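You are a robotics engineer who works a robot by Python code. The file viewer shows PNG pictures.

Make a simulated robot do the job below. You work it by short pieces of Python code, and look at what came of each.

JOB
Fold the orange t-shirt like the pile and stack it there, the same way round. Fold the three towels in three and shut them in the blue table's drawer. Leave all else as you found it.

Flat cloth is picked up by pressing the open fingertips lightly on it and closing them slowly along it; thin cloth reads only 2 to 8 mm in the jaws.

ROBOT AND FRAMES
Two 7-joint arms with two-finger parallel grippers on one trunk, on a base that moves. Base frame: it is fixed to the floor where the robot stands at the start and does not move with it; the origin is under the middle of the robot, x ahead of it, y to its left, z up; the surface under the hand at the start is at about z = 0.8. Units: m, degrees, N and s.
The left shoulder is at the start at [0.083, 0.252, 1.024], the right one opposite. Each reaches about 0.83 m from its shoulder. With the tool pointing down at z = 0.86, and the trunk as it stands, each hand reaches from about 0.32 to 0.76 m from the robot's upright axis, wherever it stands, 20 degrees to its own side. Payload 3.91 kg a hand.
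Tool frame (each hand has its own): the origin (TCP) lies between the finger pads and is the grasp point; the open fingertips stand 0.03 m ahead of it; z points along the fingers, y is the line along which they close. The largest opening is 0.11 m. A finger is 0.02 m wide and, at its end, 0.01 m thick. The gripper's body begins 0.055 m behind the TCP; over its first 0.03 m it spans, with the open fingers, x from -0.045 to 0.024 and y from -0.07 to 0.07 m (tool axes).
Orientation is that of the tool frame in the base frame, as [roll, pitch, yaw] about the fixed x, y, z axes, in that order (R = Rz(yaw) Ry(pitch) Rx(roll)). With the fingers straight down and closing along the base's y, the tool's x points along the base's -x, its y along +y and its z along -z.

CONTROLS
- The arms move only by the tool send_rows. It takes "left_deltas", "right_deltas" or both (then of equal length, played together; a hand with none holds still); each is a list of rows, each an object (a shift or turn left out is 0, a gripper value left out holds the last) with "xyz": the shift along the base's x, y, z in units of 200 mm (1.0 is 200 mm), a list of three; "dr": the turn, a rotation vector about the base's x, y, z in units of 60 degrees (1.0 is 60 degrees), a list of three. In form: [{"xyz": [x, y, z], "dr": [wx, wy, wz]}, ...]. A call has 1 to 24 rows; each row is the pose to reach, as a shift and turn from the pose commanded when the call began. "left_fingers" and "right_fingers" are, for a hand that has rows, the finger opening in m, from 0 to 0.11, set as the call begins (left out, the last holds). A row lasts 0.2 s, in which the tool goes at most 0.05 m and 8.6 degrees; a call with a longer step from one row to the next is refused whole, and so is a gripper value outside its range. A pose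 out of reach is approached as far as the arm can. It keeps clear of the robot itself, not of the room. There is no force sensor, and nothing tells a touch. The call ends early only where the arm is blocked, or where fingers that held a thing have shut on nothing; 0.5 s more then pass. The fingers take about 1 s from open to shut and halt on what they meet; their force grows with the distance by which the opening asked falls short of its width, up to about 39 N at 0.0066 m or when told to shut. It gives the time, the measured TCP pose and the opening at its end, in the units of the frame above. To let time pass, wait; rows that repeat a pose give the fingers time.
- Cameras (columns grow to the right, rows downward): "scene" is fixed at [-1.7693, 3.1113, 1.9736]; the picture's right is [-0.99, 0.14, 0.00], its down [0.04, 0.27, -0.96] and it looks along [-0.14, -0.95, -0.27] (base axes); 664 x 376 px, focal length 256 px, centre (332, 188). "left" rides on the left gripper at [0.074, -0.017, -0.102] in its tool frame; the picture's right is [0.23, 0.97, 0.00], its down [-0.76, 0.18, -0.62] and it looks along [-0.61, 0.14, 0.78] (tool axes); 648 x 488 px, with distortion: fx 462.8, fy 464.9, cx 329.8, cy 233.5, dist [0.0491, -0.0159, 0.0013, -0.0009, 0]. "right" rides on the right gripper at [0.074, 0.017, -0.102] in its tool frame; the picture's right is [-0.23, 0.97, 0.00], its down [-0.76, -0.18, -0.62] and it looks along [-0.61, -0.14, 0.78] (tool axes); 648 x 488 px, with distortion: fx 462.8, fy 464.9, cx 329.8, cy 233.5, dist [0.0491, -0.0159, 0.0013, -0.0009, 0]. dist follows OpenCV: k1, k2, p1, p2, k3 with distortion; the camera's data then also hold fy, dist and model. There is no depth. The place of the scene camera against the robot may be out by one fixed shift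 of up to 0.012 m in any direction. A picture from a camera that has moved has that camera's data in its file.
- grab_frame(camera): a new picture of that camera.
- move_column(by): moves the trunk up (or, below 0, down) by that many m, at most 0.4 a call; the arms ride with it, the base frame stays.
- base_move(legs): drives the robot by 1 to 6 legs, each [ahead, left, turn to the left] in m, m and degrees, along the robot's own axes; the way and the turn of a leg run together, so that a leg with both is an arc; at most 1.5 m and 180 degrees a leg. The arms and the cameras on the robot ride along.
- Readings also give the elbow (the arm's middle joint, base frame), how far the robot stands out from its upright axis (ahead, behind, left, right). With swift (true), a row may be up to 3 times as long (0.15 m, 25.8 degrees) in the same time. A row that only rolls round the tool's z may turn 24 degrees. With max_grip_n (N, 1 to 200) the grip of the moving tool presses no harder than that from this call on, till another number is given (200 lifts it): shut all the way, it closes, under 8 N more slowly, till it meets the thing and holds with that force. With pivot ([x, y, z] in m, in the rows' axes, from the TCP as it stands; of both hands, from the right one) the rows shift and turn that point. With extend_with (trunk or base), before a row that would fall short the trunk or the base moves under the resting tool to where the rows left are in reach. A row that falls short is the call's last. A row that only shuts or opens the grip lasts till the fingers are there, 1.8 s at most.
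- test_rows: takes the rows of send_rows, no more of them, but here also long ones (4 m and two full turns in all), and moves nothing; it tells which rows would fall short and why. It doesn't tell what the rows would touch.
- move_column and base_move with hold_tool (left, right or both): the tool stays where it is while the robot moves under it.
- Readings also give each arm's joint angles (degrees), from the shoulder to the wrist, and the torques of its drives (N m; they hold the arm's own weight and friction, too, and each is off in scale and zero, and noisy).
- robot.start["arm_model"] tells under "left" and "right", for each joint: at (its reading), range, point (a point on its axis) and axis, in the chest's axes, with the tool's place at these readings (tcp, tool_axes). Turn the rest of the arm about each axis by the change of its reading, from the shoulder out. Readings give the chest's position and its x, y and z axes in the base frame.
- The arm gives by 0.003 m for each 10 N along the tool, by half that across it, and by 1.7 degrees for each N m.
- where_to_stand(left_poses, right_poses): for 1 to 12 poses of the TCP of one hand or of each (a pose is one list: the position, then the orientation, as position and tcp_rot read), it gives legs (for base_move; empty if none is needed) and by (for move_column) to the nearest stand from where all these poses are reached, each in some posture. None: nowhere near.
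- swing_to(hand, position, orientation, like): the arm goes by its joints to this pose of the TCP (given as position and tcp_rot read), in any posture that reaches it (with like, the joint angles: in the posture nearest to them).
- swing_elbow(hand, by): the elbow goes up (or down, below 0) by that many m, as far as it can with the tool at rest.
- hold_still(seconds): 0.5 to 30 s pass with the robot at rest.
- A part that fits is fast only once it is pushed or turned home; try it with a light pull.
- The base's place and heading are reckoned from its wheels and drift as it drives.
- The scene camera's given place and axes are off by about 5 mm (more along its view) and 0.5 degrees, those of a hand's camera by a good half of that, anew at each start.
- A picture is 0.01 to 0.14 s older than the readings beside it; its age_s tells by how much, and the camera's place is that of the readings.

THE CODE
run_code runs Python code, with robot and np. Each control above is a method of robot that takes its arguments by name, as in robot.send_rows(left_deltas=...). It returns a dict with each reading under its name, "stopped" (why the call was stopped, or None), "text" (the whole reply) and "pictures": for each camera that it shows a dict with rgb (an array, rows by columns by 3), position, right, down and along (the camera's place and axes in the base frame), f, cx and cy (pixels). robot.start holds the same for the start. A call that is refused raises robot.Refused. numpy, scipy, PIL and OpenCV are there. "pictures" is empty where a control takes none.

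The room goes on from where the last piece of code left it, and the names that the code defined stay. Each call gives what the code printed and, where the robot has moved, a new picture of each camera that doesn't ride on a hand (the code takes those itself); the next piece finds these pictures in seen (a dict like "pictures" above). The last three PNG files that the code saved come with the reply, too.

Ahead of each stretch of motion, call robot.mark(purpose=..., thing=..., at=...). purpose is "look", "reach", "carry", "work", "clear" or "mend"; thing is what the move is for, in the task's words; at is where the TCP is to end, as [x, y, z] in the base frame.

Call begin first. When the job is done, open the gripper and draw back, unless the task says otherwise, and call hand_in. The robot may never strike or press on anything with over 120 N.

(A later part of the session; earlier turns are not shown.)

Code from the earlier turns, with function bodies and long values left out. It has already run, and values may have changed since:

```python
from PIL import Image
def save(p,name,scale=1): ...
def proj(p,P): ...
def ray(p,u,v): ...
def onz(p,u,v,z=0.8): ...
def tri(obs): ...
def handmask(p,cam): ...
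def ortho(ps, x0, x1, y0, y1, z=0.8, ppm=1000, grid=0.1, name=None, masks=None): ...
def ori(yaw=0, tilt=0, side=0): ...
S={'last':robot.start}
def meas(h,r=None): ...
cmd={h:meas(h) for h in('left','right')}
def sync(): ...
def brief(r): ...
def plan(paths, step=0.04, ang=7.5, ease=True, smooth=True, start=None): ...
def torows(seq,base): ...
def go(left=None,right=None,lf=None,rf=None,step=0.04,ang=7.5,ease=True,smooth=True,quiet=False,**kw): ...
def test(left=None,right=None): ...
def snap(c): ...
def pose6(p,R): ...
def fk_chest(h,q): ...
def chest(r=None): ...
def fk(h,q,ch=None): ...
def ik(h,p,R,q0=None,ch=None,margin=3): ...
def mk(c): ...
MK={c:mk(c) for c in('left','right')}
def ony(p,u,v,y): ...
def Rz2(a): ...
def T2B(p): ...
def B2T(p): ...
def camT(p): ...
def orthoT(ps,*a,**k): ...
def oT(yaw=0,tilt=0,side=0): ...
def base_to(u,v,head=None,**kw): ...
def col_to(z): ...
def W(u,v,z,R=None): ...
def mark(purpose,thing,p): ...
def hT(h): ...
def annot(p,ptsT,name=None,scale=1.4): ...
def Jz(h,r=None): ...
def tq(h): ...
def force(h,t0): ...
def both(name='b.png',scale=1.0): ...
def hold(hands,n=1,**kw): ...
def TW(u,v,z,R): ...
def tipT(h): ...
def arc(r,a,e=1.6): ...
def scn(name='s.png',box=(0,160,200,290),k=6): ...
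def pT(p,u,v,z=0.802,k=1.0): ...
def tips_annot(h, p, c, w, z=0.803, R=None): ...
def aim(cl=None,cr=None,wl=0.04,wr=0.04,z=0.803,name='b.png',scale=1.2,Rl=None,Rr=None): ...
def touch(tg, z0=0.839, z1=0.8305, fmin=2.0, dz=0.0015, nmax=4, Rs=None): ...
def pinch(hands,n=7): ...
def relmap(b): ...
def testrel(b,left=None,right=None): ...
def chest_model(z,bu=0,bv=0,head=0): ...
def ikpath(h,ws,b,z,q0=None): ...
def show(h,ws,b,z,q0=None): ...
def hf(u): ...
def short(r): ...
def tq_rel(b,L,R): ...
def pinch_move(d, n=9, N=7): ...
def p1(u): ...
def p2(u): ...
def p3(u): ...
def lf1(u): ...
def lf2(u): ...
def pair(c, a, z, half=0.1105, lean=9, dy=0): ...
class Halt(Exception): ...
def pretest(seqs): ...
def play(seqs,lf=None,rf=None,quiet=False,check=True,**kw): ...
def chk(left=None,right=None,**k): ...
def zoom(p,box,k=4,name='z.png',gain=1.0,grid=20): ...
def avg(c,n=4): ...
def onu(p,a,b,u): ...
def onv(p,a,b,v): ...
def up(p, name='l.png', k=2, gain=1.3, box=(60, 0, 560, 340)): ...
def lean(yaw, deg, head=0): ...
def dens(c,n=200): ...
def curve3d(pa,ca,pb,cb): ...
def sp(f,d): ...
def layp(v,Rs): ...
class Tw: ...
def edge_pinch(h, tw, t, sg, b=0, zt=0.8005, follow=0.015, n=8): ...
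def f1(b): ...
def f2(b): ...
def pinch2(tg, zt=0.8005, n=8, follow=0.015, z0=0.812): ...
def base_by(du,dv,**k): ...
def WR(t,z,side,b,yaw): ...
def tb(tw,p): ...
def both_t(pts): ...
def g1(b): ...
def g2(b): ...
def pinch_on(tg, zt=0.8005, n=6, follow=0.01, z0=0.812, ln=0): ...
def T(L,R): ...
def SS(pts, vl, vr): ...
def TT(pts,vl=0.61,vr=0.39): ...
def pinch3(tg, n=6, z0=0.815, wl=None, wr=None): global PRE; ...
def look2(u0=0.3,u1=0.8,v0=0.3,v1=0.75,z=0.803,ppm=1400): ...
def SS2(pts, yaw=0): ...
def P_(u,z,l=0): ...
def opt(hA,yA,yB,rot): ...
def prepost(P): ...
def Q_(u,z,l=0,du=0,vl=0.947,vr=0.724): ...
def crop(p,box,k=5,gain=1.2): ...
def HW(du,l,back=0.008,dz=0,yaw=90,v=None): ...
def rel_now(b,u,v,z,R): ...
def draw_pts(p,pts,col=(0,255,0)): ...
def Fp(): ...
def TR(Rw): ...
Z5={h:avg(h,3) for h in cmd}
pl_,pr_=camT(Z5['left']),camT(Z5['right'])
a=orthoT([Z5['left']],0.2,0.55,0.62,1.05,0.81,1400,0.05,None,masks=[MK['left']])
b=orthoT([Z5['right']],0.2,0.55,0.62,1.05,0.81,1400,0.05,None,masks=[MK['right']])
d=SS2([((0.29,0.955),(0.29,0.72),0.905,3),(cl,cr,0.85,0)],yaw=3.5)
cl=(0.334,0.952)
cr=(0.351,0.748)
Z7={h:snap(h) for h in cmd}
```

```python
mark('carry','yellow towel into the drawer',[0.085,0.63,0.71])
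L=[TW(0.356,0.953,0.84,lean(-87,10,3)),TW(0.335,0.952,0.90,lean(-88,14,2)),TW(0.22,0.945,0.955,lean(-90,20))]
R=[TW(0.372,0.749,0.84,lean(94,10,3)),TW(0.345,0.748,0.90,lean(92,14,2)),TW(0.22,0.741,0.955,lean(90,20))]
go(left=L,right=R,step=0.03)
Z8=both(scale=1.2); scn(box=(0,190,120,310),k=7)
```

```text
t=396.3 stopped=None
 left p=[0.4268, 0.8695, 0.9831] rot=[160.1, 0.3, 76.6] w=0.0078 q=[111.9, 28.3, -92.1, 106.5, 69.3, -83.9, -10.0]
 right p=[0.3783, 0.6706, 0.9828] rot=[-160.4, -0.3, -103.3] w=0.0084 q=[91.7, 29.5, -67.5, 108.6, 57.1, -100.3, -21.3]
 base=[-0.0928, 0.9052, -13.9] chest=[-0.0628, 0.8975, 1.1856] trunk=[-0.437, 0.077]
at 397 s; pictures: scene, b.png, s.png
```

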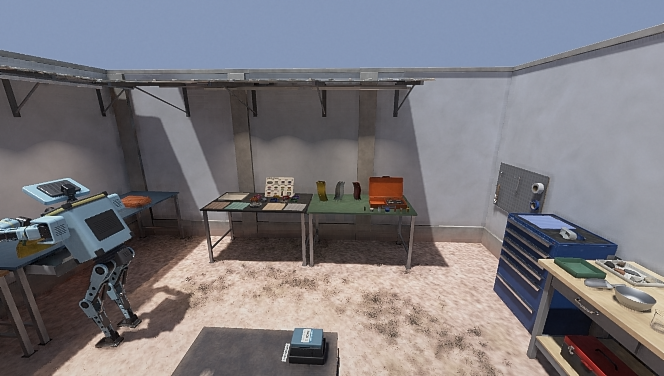

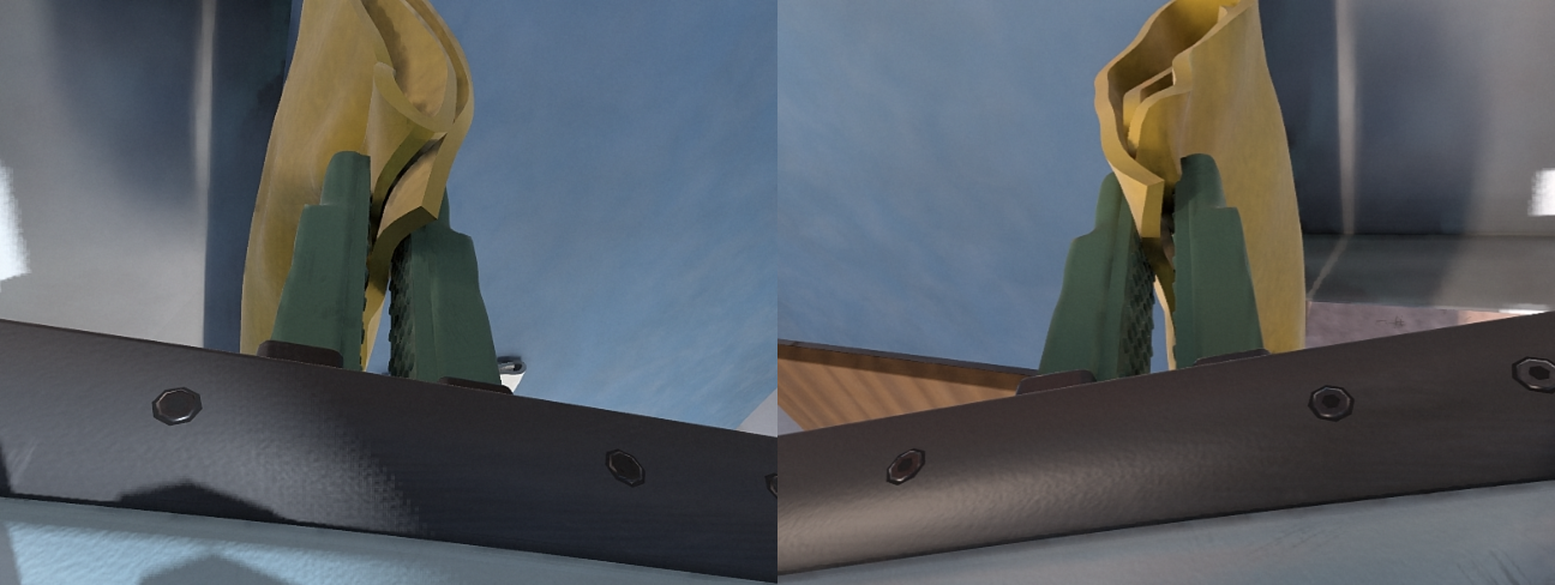

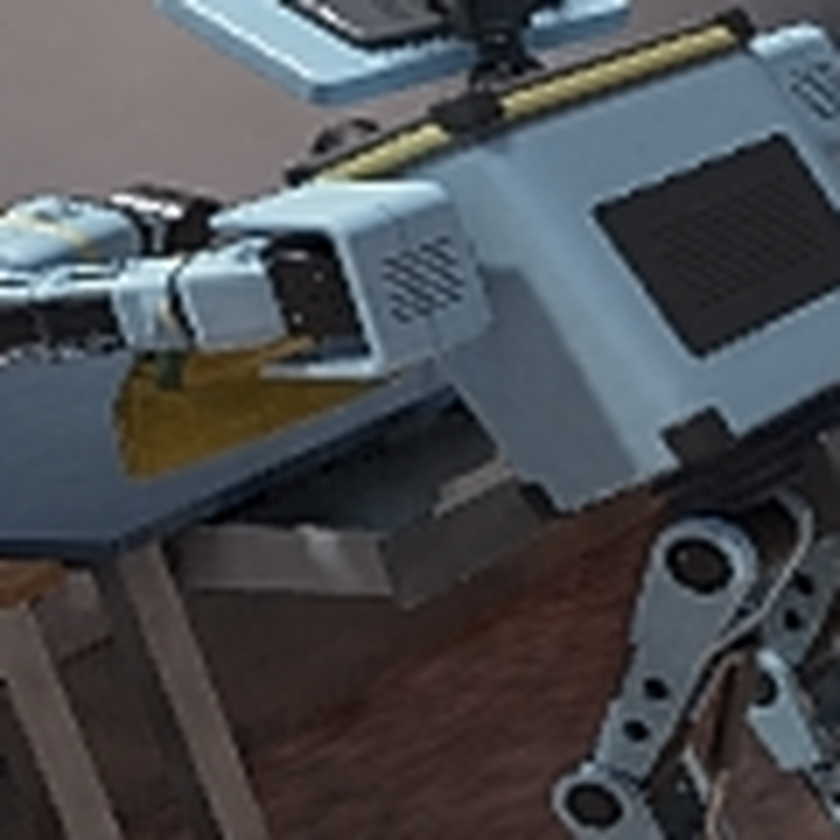

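```python
base_to(-0.29,0.59)
print(tipT('left'),tipT('right'))
vl,vr=0.722,0.518
pts=[(0.17,0.90,20),(0.175,0.80,20),(0.165,0.765,20),(0.135,0.735,17),(0.10,0.70,12),(0.085,0.68,8)]
d=SS(pts,vl,vr); print(T(d['left'],d['right']))
Z9=both(scale=1.2)
```

```text
base T [-0.293  0.585  0.   ] -13.6 None
[0.2362 0.6768 0.9549] [0.2355 0.4725 0.9547]
ok
at 401 s; pictures: scene, b.png
```

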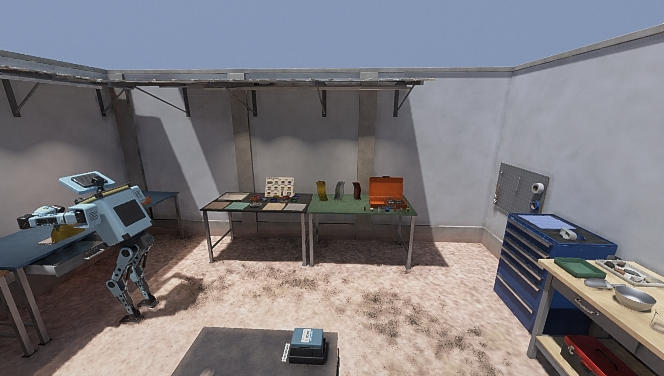

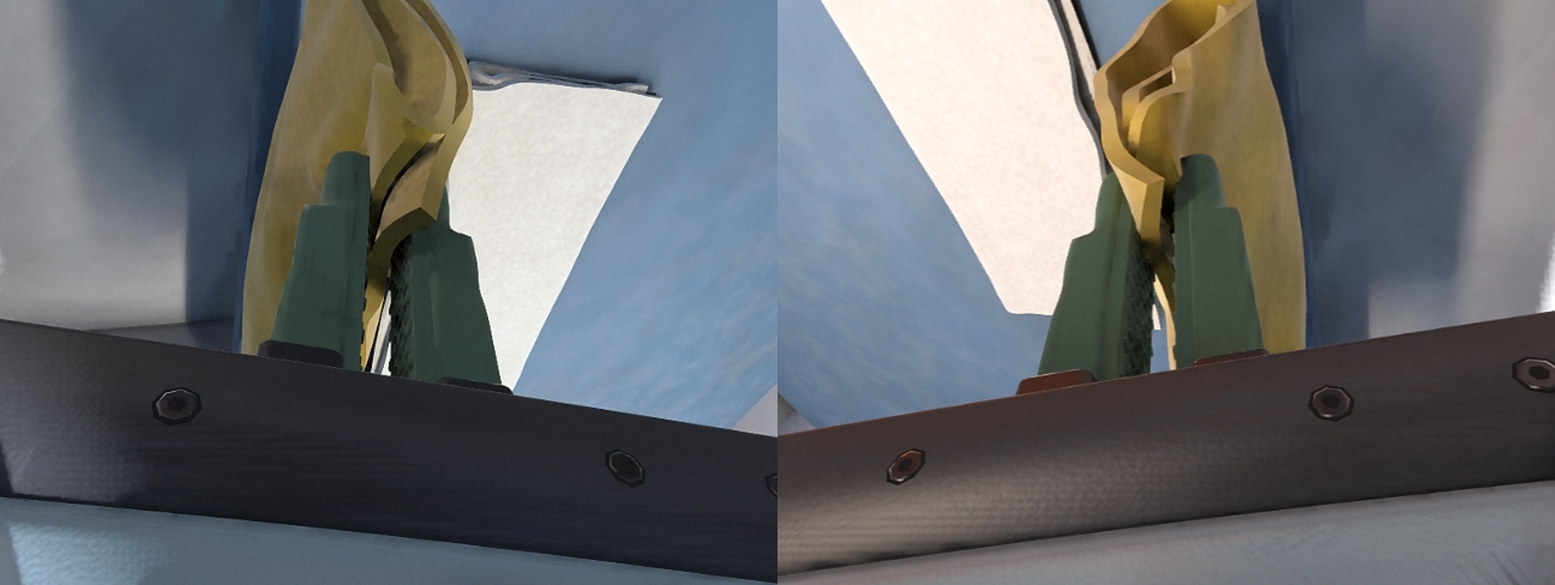

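```python
pts=[(0.175,0.925,20),(0.168,0.85,20),(0.18,0.795,20),(0.16,0.76,18),(0.125,0.728,12),(0.10,0.697,6)]
d=SS(pts,vl,vr); go(**d,step=0.03)
V1=look2(-0.08,0.32,0.4,0.85,0.68)
```

```text
t=404.2 stopped=None
 left p=[0.2635, 0.6772, 0.729] rot=[173.6, 0.3, 76.3] w=0.0078 q=[86.7, 33.2, -107.5, 107.9, 51.0, -68.0, -3.3]
 right p=[0.2168, 0.4799, 0.7306] rot=[-172.8, 0.4, -103.7] w=0.0084 q=[69.0, 25.0, -85.7, 103.2, 41.7, -83.3, -10.7]
 base=[-0.1474, 0.6374, -13.6] chest=[-0.1119, 0.6316, 1.1865] trunk=[-0.437, 0.077]
at 404 s; pictures: scene, b.png, o.png
```

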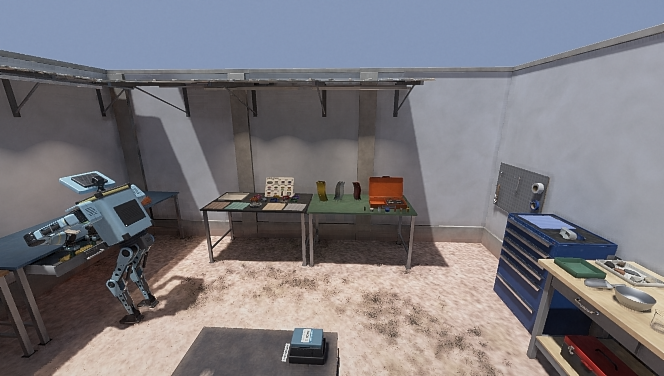

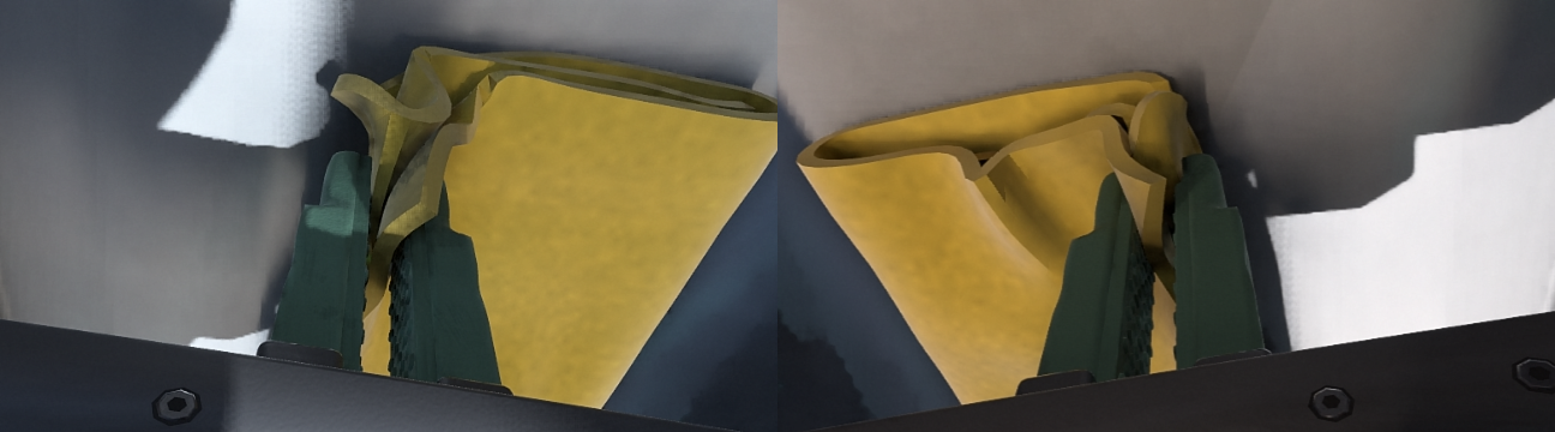

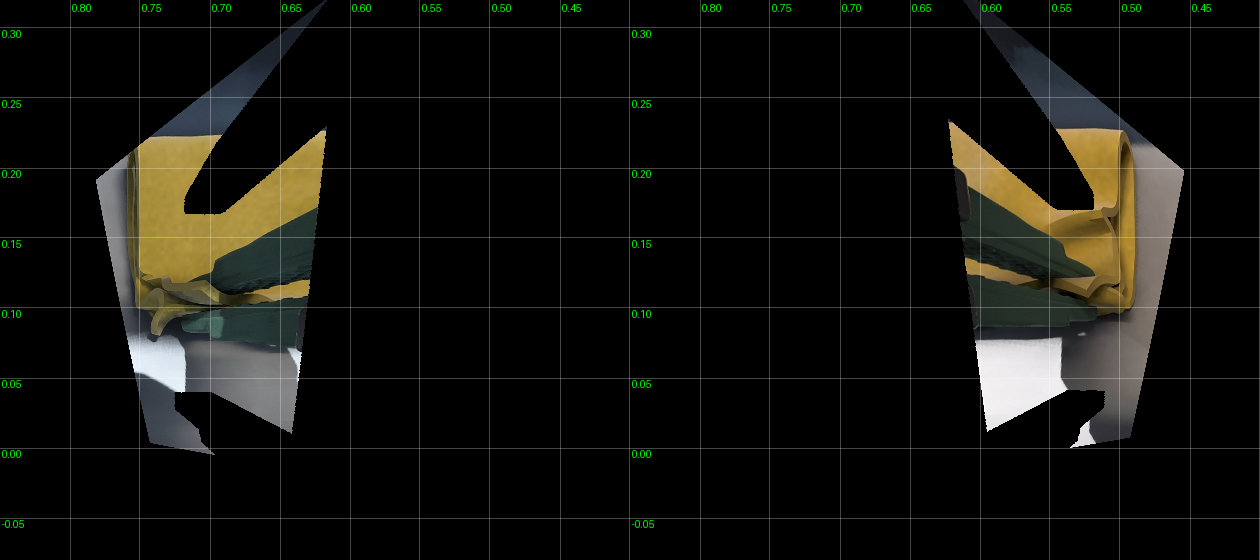

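```python
mark('clear','yellow towel, let go in the drawer',[0.12,0.6,0.9])
d=SS([(0.094,0.700,5),(0.086,0.703,2),(0.08,0.707,0)],vl,vr)
seq={h:[(w[0],w[1]) for w in d[h]] for h in d}
play(seq,lf=0.05,rf=0.05,quiet=True)
d=SS([(0.066,0.714,0),(0.056,0.73,0),(0.07,0.79,0)],vl,vr)
d['left']+=[TW(0.11,0.74,0.88,lean(-90,0))]; d['right']+=[TW(0.11,0.47,0.88,lean(90,0))]
go(**d,step=0.03)
V2=look2(-0.08,0.32,0.4,0.85,0.695)
```

```text
t=407.3 stopped=None
 left p=[0.2802, 0.6922, 0.9103] rot=[180.0, -0.2, 76.3] w=0.0502 q=[105.1, 40.7, -96.1, 120.5, 79.6, -83.7, -9.4]
 right p=[0.2176, 0.4308, 0.9095] rot=[-180.0, -0.1, -103.7] w=0.0499 q=[86.3, 33.6, -74.7, 118.0, 70.9, -100.1, -10.1]
 base=[-0.1475, 0.6374, -13.6] chest=[-0.1112, 0.6315, 1.1855] trunk=[-0.437, 0.077]
at 407 s; pictures: scene, b.png, o.png
```

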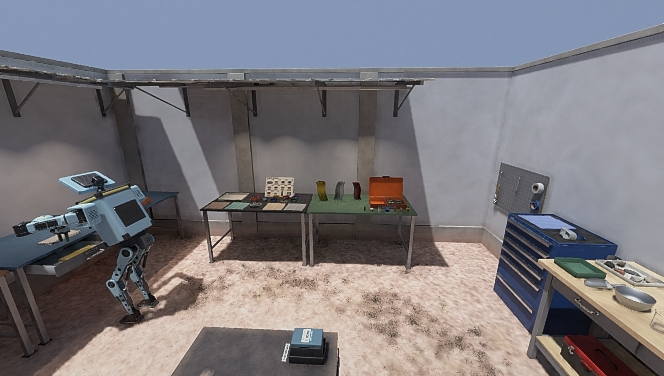

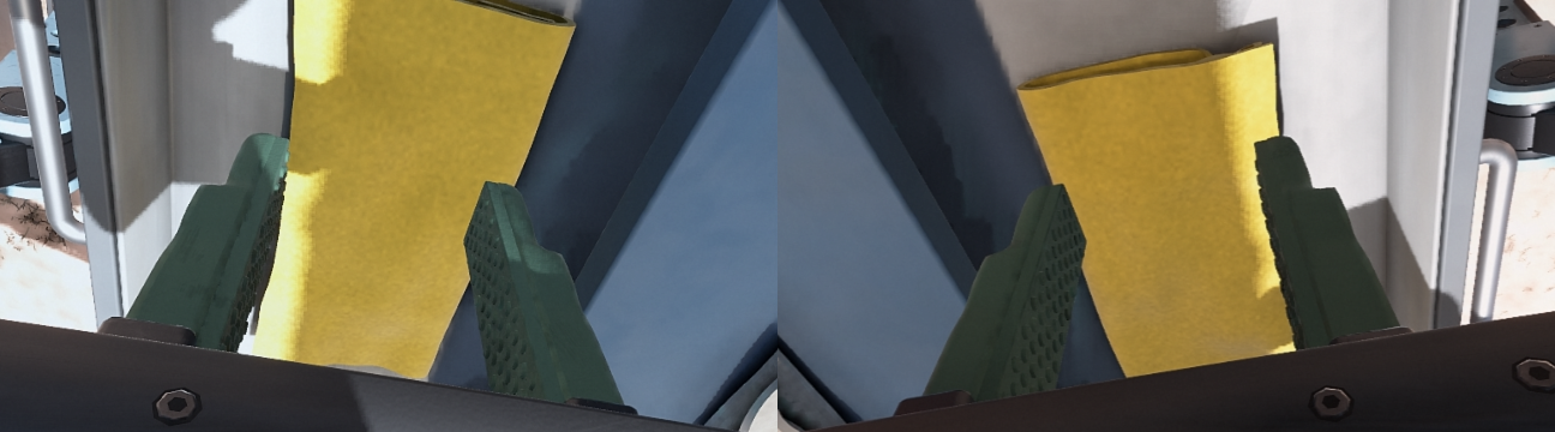

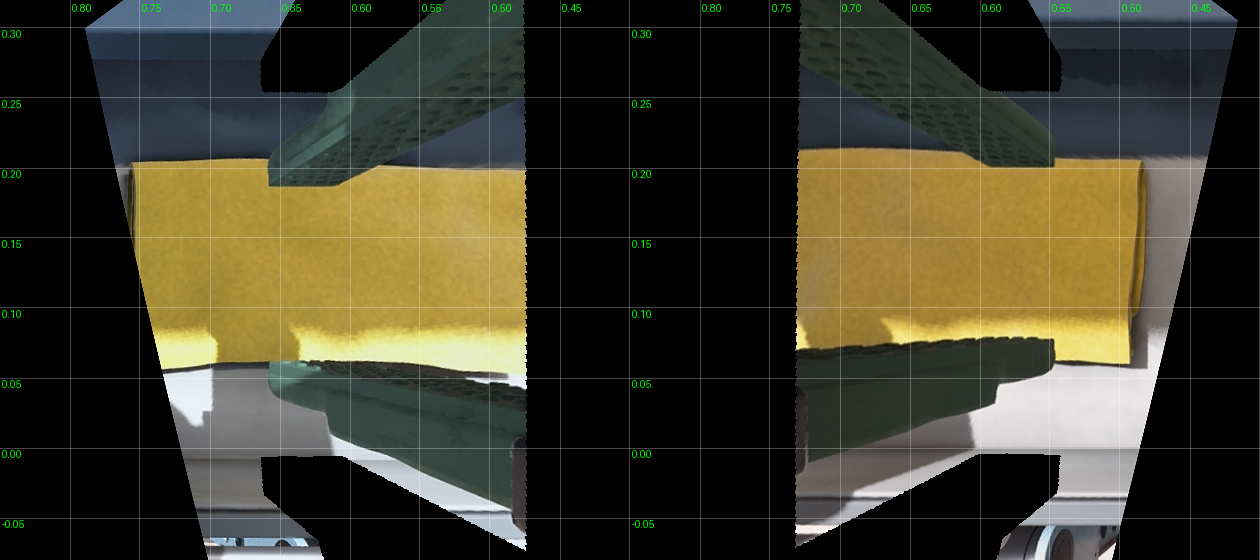

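```python
p=avg('right',6); zoom(p,(190,10,440,100),k=6,name='z.png',gain=1.0,grid=10)
p2=avg('left',6); zoom(p2,(230,0,490,60),k=6,name='z2.png',gain=1.0,grid=10)
```

```text
at 407 s; pictures: z.png, z2.png
```

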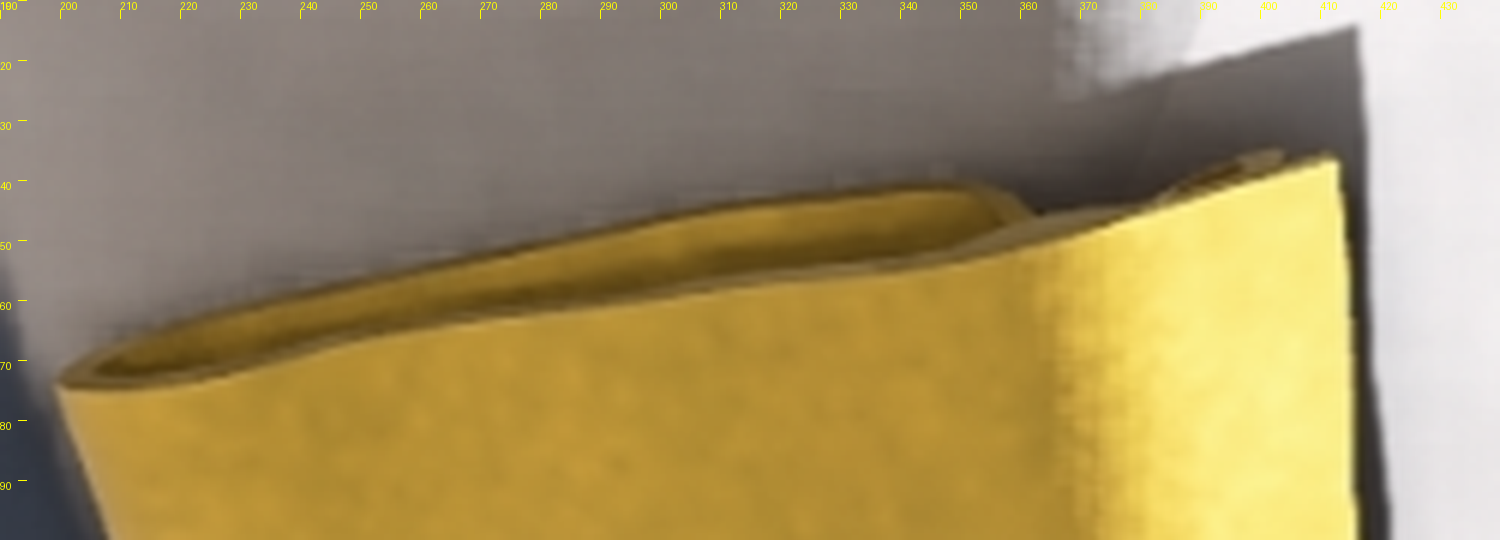

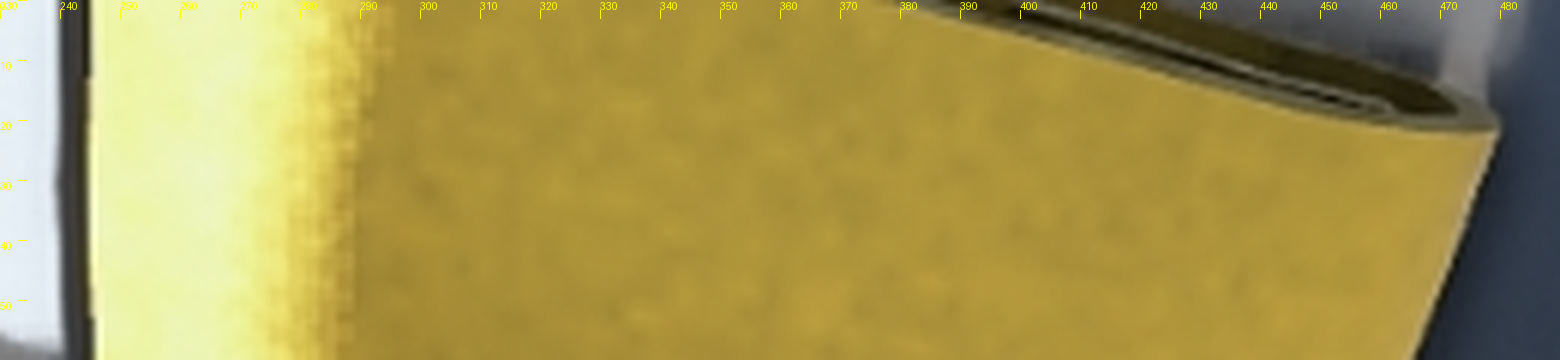

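```python
mark('reach','grey towel packet, near fold',[0.36,0.42,0.83])
go(left=[TW(0.13,0.80,0.885,lean(-90,0))],right=[TW(0.14,0.385,0.87,oT(90,12))],step=0.04,quiet=True)
V3={h:avg(h,4) for h in cmd}
q=proj(V3['right'],T2B([0.13,0.485,0.70])).astype(int); print(q)
zoom(V3['right'],(max(q[0]-150,0),max(q[1]-50,0),q[0]+150,q[1]+60),k=5,name='z.png',gain=1.1,grid=10)
q=proj(V3['left'],T2B([0.13,0.755,0.70])).astype(int); print(q)
zoom(V3['left'],(max(q[0]-150,0),max(q[1]-50,0),q[0]+150,q[1]+60),k=5,name='z2.png',gain=1.1,grid=10)
```

```text
[362 103]
[314  81]
at 409 s; pictures: scene, z.png, z2.png
```

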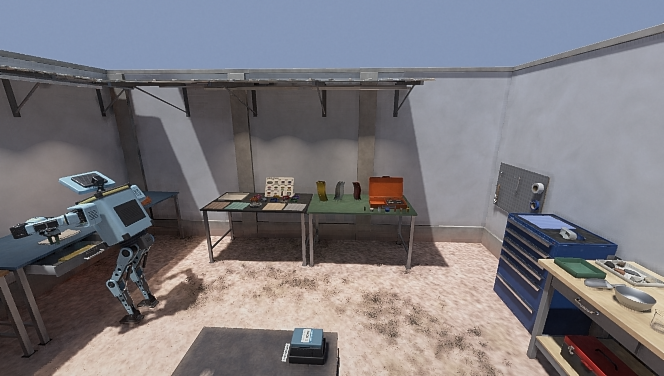

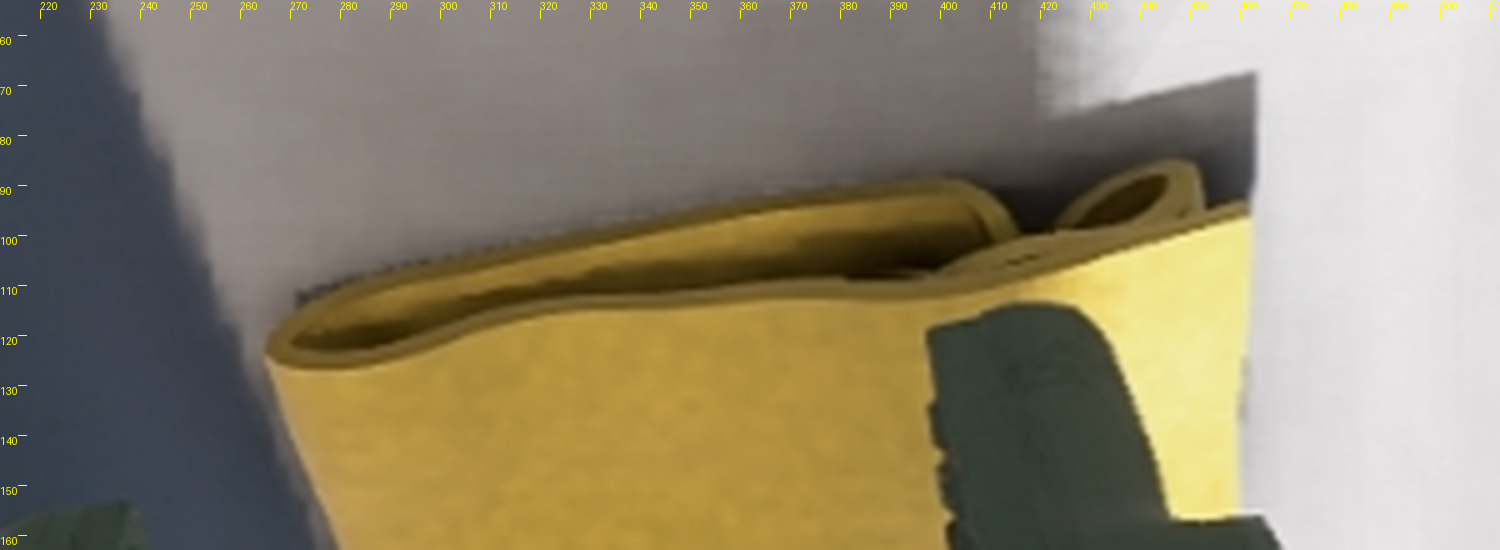

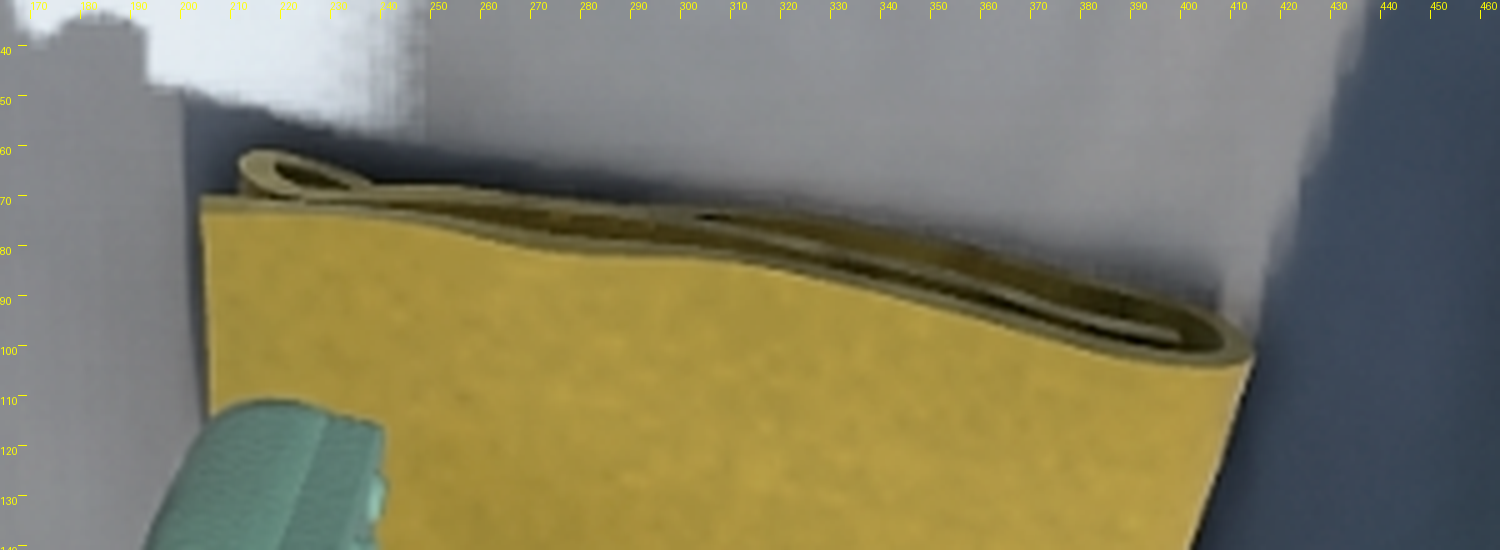

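```python
cl=(0.349,0.627); cr=(0.355,0.42)
go(left=[TW(0.26,0.69,0.89,lean(-89,0)),TW(*cl,0.85,oT(-88))],right=[TW(0.27,0.405,0.88,oT(91,4)),TW(*cr,0.85,oT(92))],lf=0.048,rf=0.048,step=0.045)
V4=aim(cl,cr,0.048,0.048,z=0.806,scale=1.2)
```

```text
t=411.4 stopped=None
 left p=[0.4859, 0.5261, 0.8801] rot=[-179.9, 0.0, 78.0] w=0.0470 q=[102.3, -5.5, -90.8, 29.7, 84.8, -81.4, -52.7]
 right p=[0.4425, 0.3245, 0.8806] rot=[-179.9, 0.1, -101.7] w=0.0467 q=[95.6, 14.8, -73.6, 49.2, 70.0, -88.0, -59.5]
 base=[-0.1475, 0.6374, -13.6] chest=[-0.1113, 0.6316, 1.1853] trunk=[-0.437, 0.077]
at 411 s; pictures: scene, b.png
```

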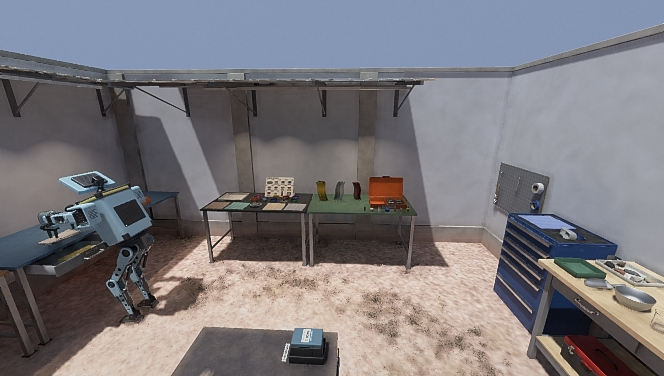

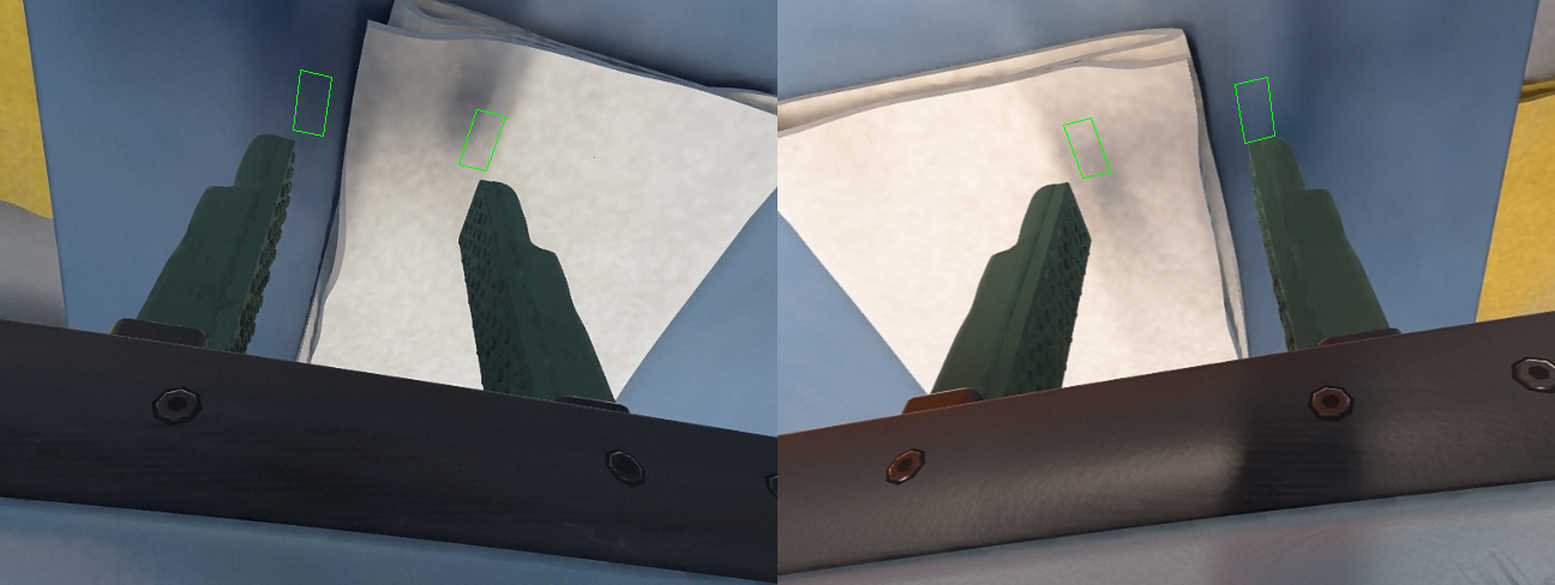

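```python
cl=(0.352,0.627); cr=(0.360,0.42)
ok=pinch3({'left':(cl,-89,-1,0.804,0.015,4.5,9),'right':(cr,92,1,0.8045,0.015,4.5,9)},n=7,z0=0.826)
V5={h:snap(h) for h in cmd}; prepost(V5)
if min(S['last'][h+'_grip_width'] for h in cmd)>0.0065:
    mark('carry','grey towel into the drawer',[0.095,0.62,0.735])
    vl,vr=0.7225,0.5155
    L=[TW(0.37,0.628,0.84,lean(-89,10,1)),TW(0.345,0.635,0.90,lean(-89,14,1)),TW(0.25,0.68,0.955,lean(-90,20)),TW(0.172,0.715,0.93,lean(-90,20))]
    R=[TW(0.378,0.421,0.84,lean(92,10,1)),TW(0.35,0.428,0.90,lean(91,14,1)),TW(0.25,0.473,0.955,lean(90,20)),TW(0.172,0.508,0.93,lean(90,20))]
    go(left=L,right=R,step=0.03)
    V6=both('c.png',scale=1.2)
```

```text
left lag 0.0016 (array([ 8.1, -6.4, -2.7]), 2.9)
right lag 0.0024 (array([6.5, 0.5, 1. ]), 4.6)
w [0.0087, 0.0081]
t=419.1 stopped=None
 left p=[0.3249, 0.6555, 0.9581] rot=[159.9, 0.1, 76.4] w=0.0078 q=[113.7, 36.9, -98.9, 122.9, 66.0, -81.6, -1.0]
 right p=[0.276, 0.4557, 0.9581] rot=[-160.3, -0.1, -103.7] w=0.0075 q=[93.2, 27.5, -76.5, 118.6, 56.7, -100.4, -6.1]
 base=[-0.1475, 0.6374, -13.6] chest=[-0.1108, 0.6314, 1.1847] trunk=[-0.437, 0.077]
at 419 s; pictures: scene, b.png, c.png
```

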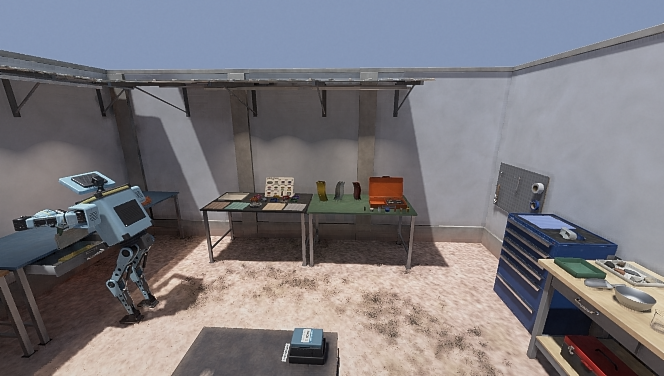

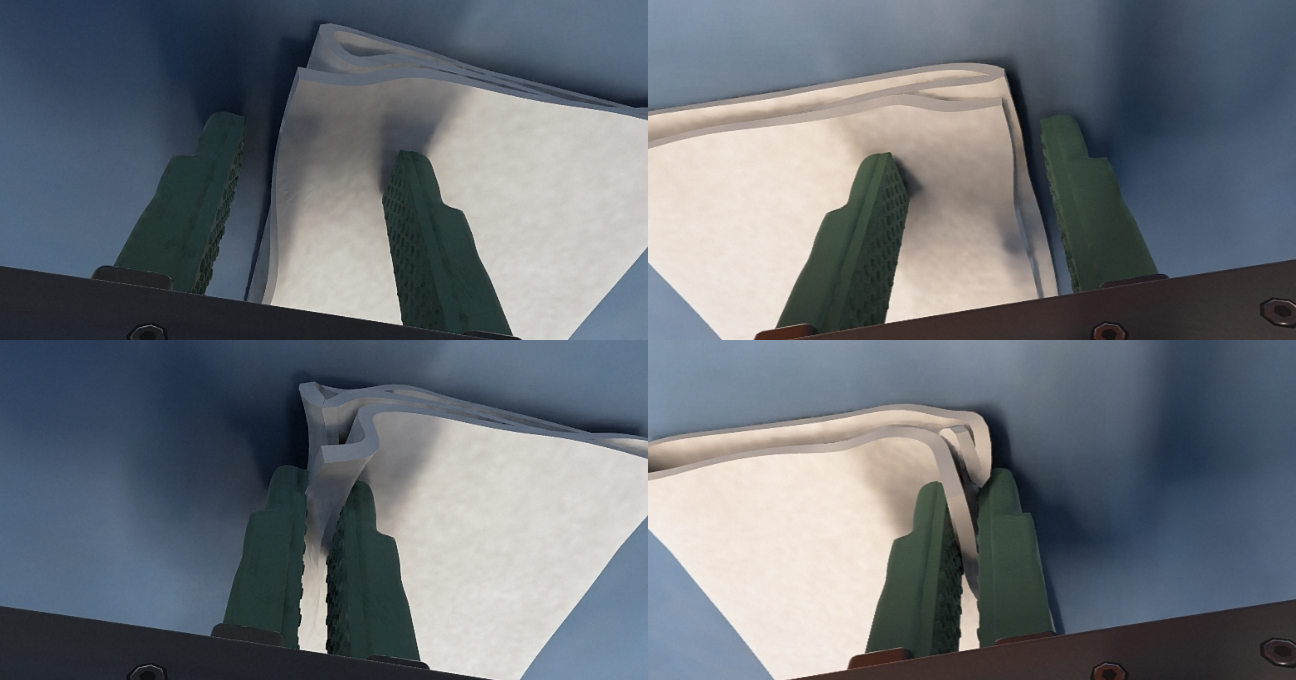

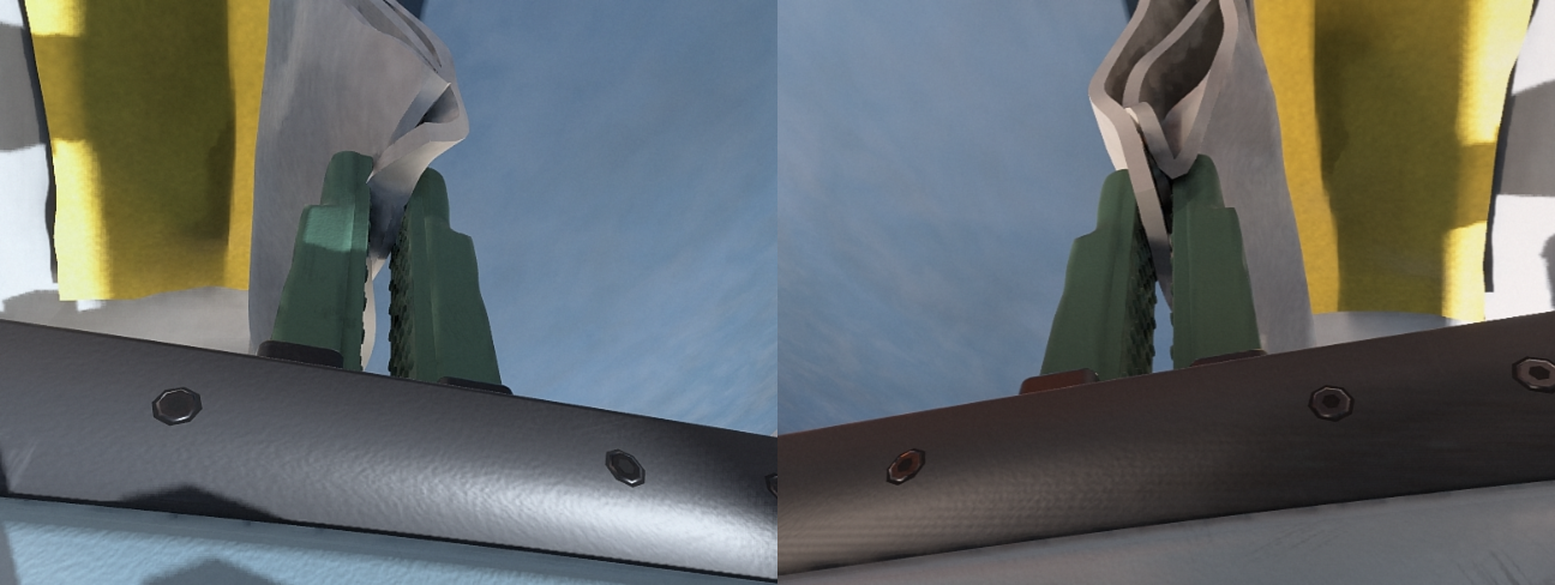

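```python
vl,vr=0.720,0.513
pts=[(0.165,0.87,20),(0.176,0.825,20),(0.158,0.79,18),(0.122,0.755,12),(0.091,0.726,6)]
d=SS(pts,vl,vr); go(**d,step=0.03)
print([ (meas(h)[0]-cmd[h][0]).round(4) for h in cmd])
V7=look2(-0.08,0.32,0.4,0.85,0.71)
```

```text
t=423.7 stopped=None
 left p=[0.2541, 0.6776, 0.7559] rot=[173.9, 0.2, 76.5] w=0.0075 q=[92.8, 33.5, -111.1, 113.3, 53.8, -68.8, 1.1]
 right p=[0.2062, 0.478, 0.7555] rot=[-173.9, 0.0, -103.7] w=0.0072 q=[74.1, 26.6, -88.8, 108.4, 46.2, -85.1, -6.5]
 base=[-0.1475, 0.6374, -13.6] chest=[-0.1112, 0.6315, 1.1852] trunk=[-0.437, 0.077]
[array([-0.0006, -0.0016,  0.0001]), array([ 0.0002,  0.    , -0.0003])]
at 424 s; pictures: scene, b.png, o.png
```

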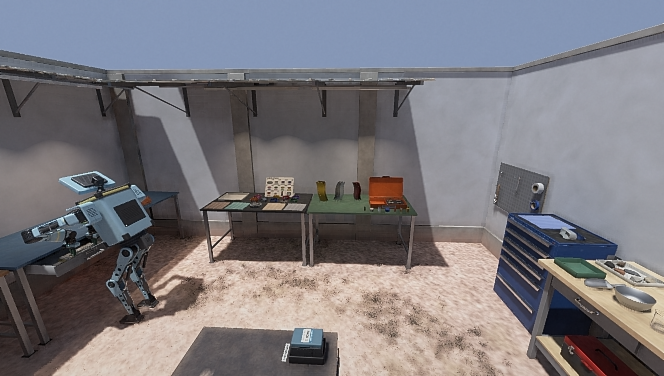

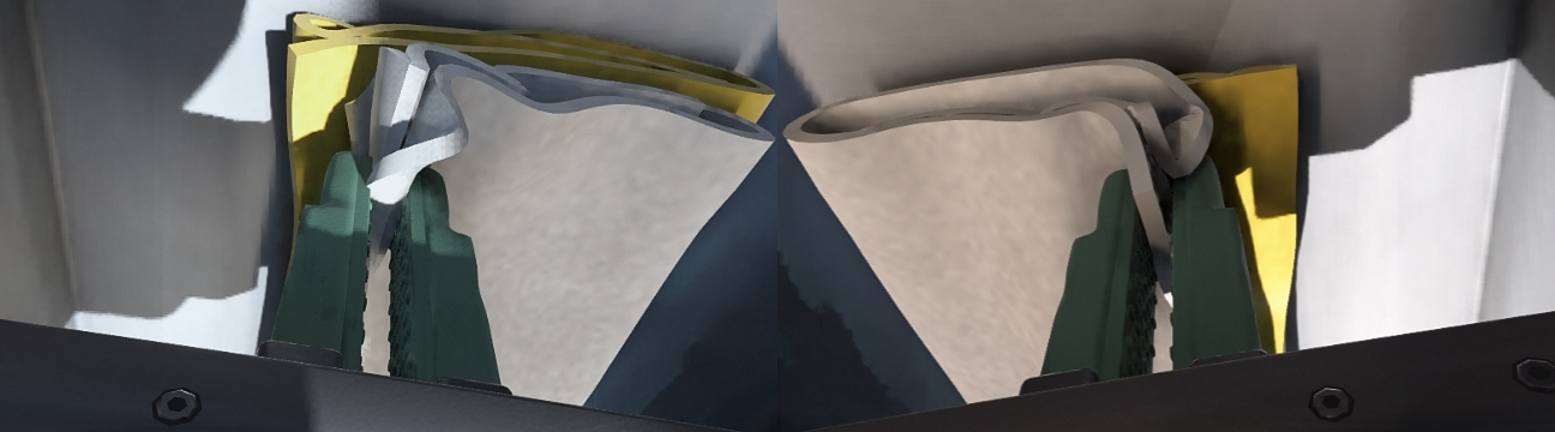

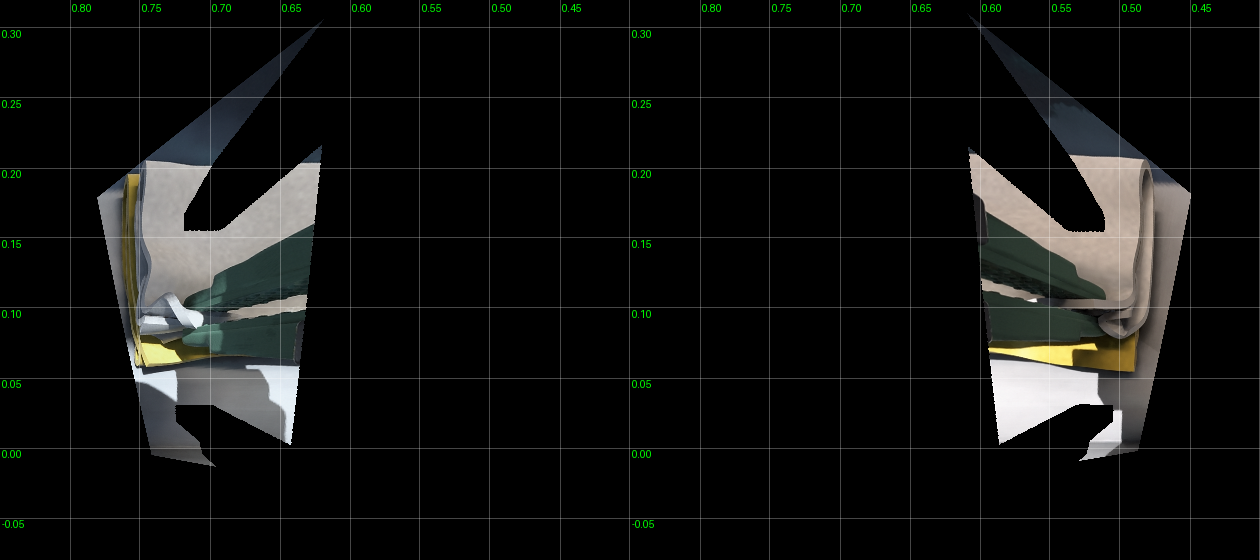

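```python
mark('clear','grey towel, let go in the drawer',[0.12,0.6,0.9])
vl,vr=0.723,0.516
d=SS([(0.087,0.725,5),(0.08,0.726,2),(0.074,0.727,0)],vl,vr)
play({h:list(d[h]) for h in d},lf=0.05,rf=0.05,quiet=True)
d=SS([(0.06,0.731,0),(0.048,0.745,0),(0.065,0.80,0)],vl,vr)
d['left']+=[TW(0.12,0.79,0.90,lean(-90,0))]; d['right']+=[TW(0.12,0.42,0.90,lean(90,0))]
go(**d,step=0.03)
V8=look2(-0.08,0.32,0.4,0.85,0.715)
def ends(P,vL=0.755,vR=0.48,z=0.715):
    ims=[]
    for h,v in (('left',vL),('right',vR)):
        q=proj(P[h],T2B([0.13,v,z])).astype(int); y0=max(q[1]-45,0)
        ims.append(np.array(zoom(P[h],(q[0]-150,y0,q[0]+150,y0+90),k=5,name='tmp.png',gain=1.1,grid=20)))
    Image.fromarray(np.vstack(ims)).save('e.png')
ends(V8)
import os; Image.open('o.png').save('o2.png'); Image.open('b.png').save('b2.png'); Image.open('e.png').save('e2.png')
```

```text
t=427.2 stopped=None
 left p=[0.3024, 0.7384, 0.9306] rot=[180.0, 0.2, 76.6] w=0.0499 q=[111.9, 48.9, -100.0, 121.4, 84.3, -81.2, -16.8]
 right p=[0.2147, 0.3796, 0.9299] rot=[180.0, -0.1, -103.6] w=0.0505 q=[89.1, 42.0, -73.3, 120.2, 75.3, -99.1, -15.6]
 base=[-0.1475, 0.6374, -13.6] chest=[-0.1111, 0.6316, 1.185] trunk=[-0.437, 0.077]
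at 427 s; pictures: scene, o2.png, b2.png, e2.png
```

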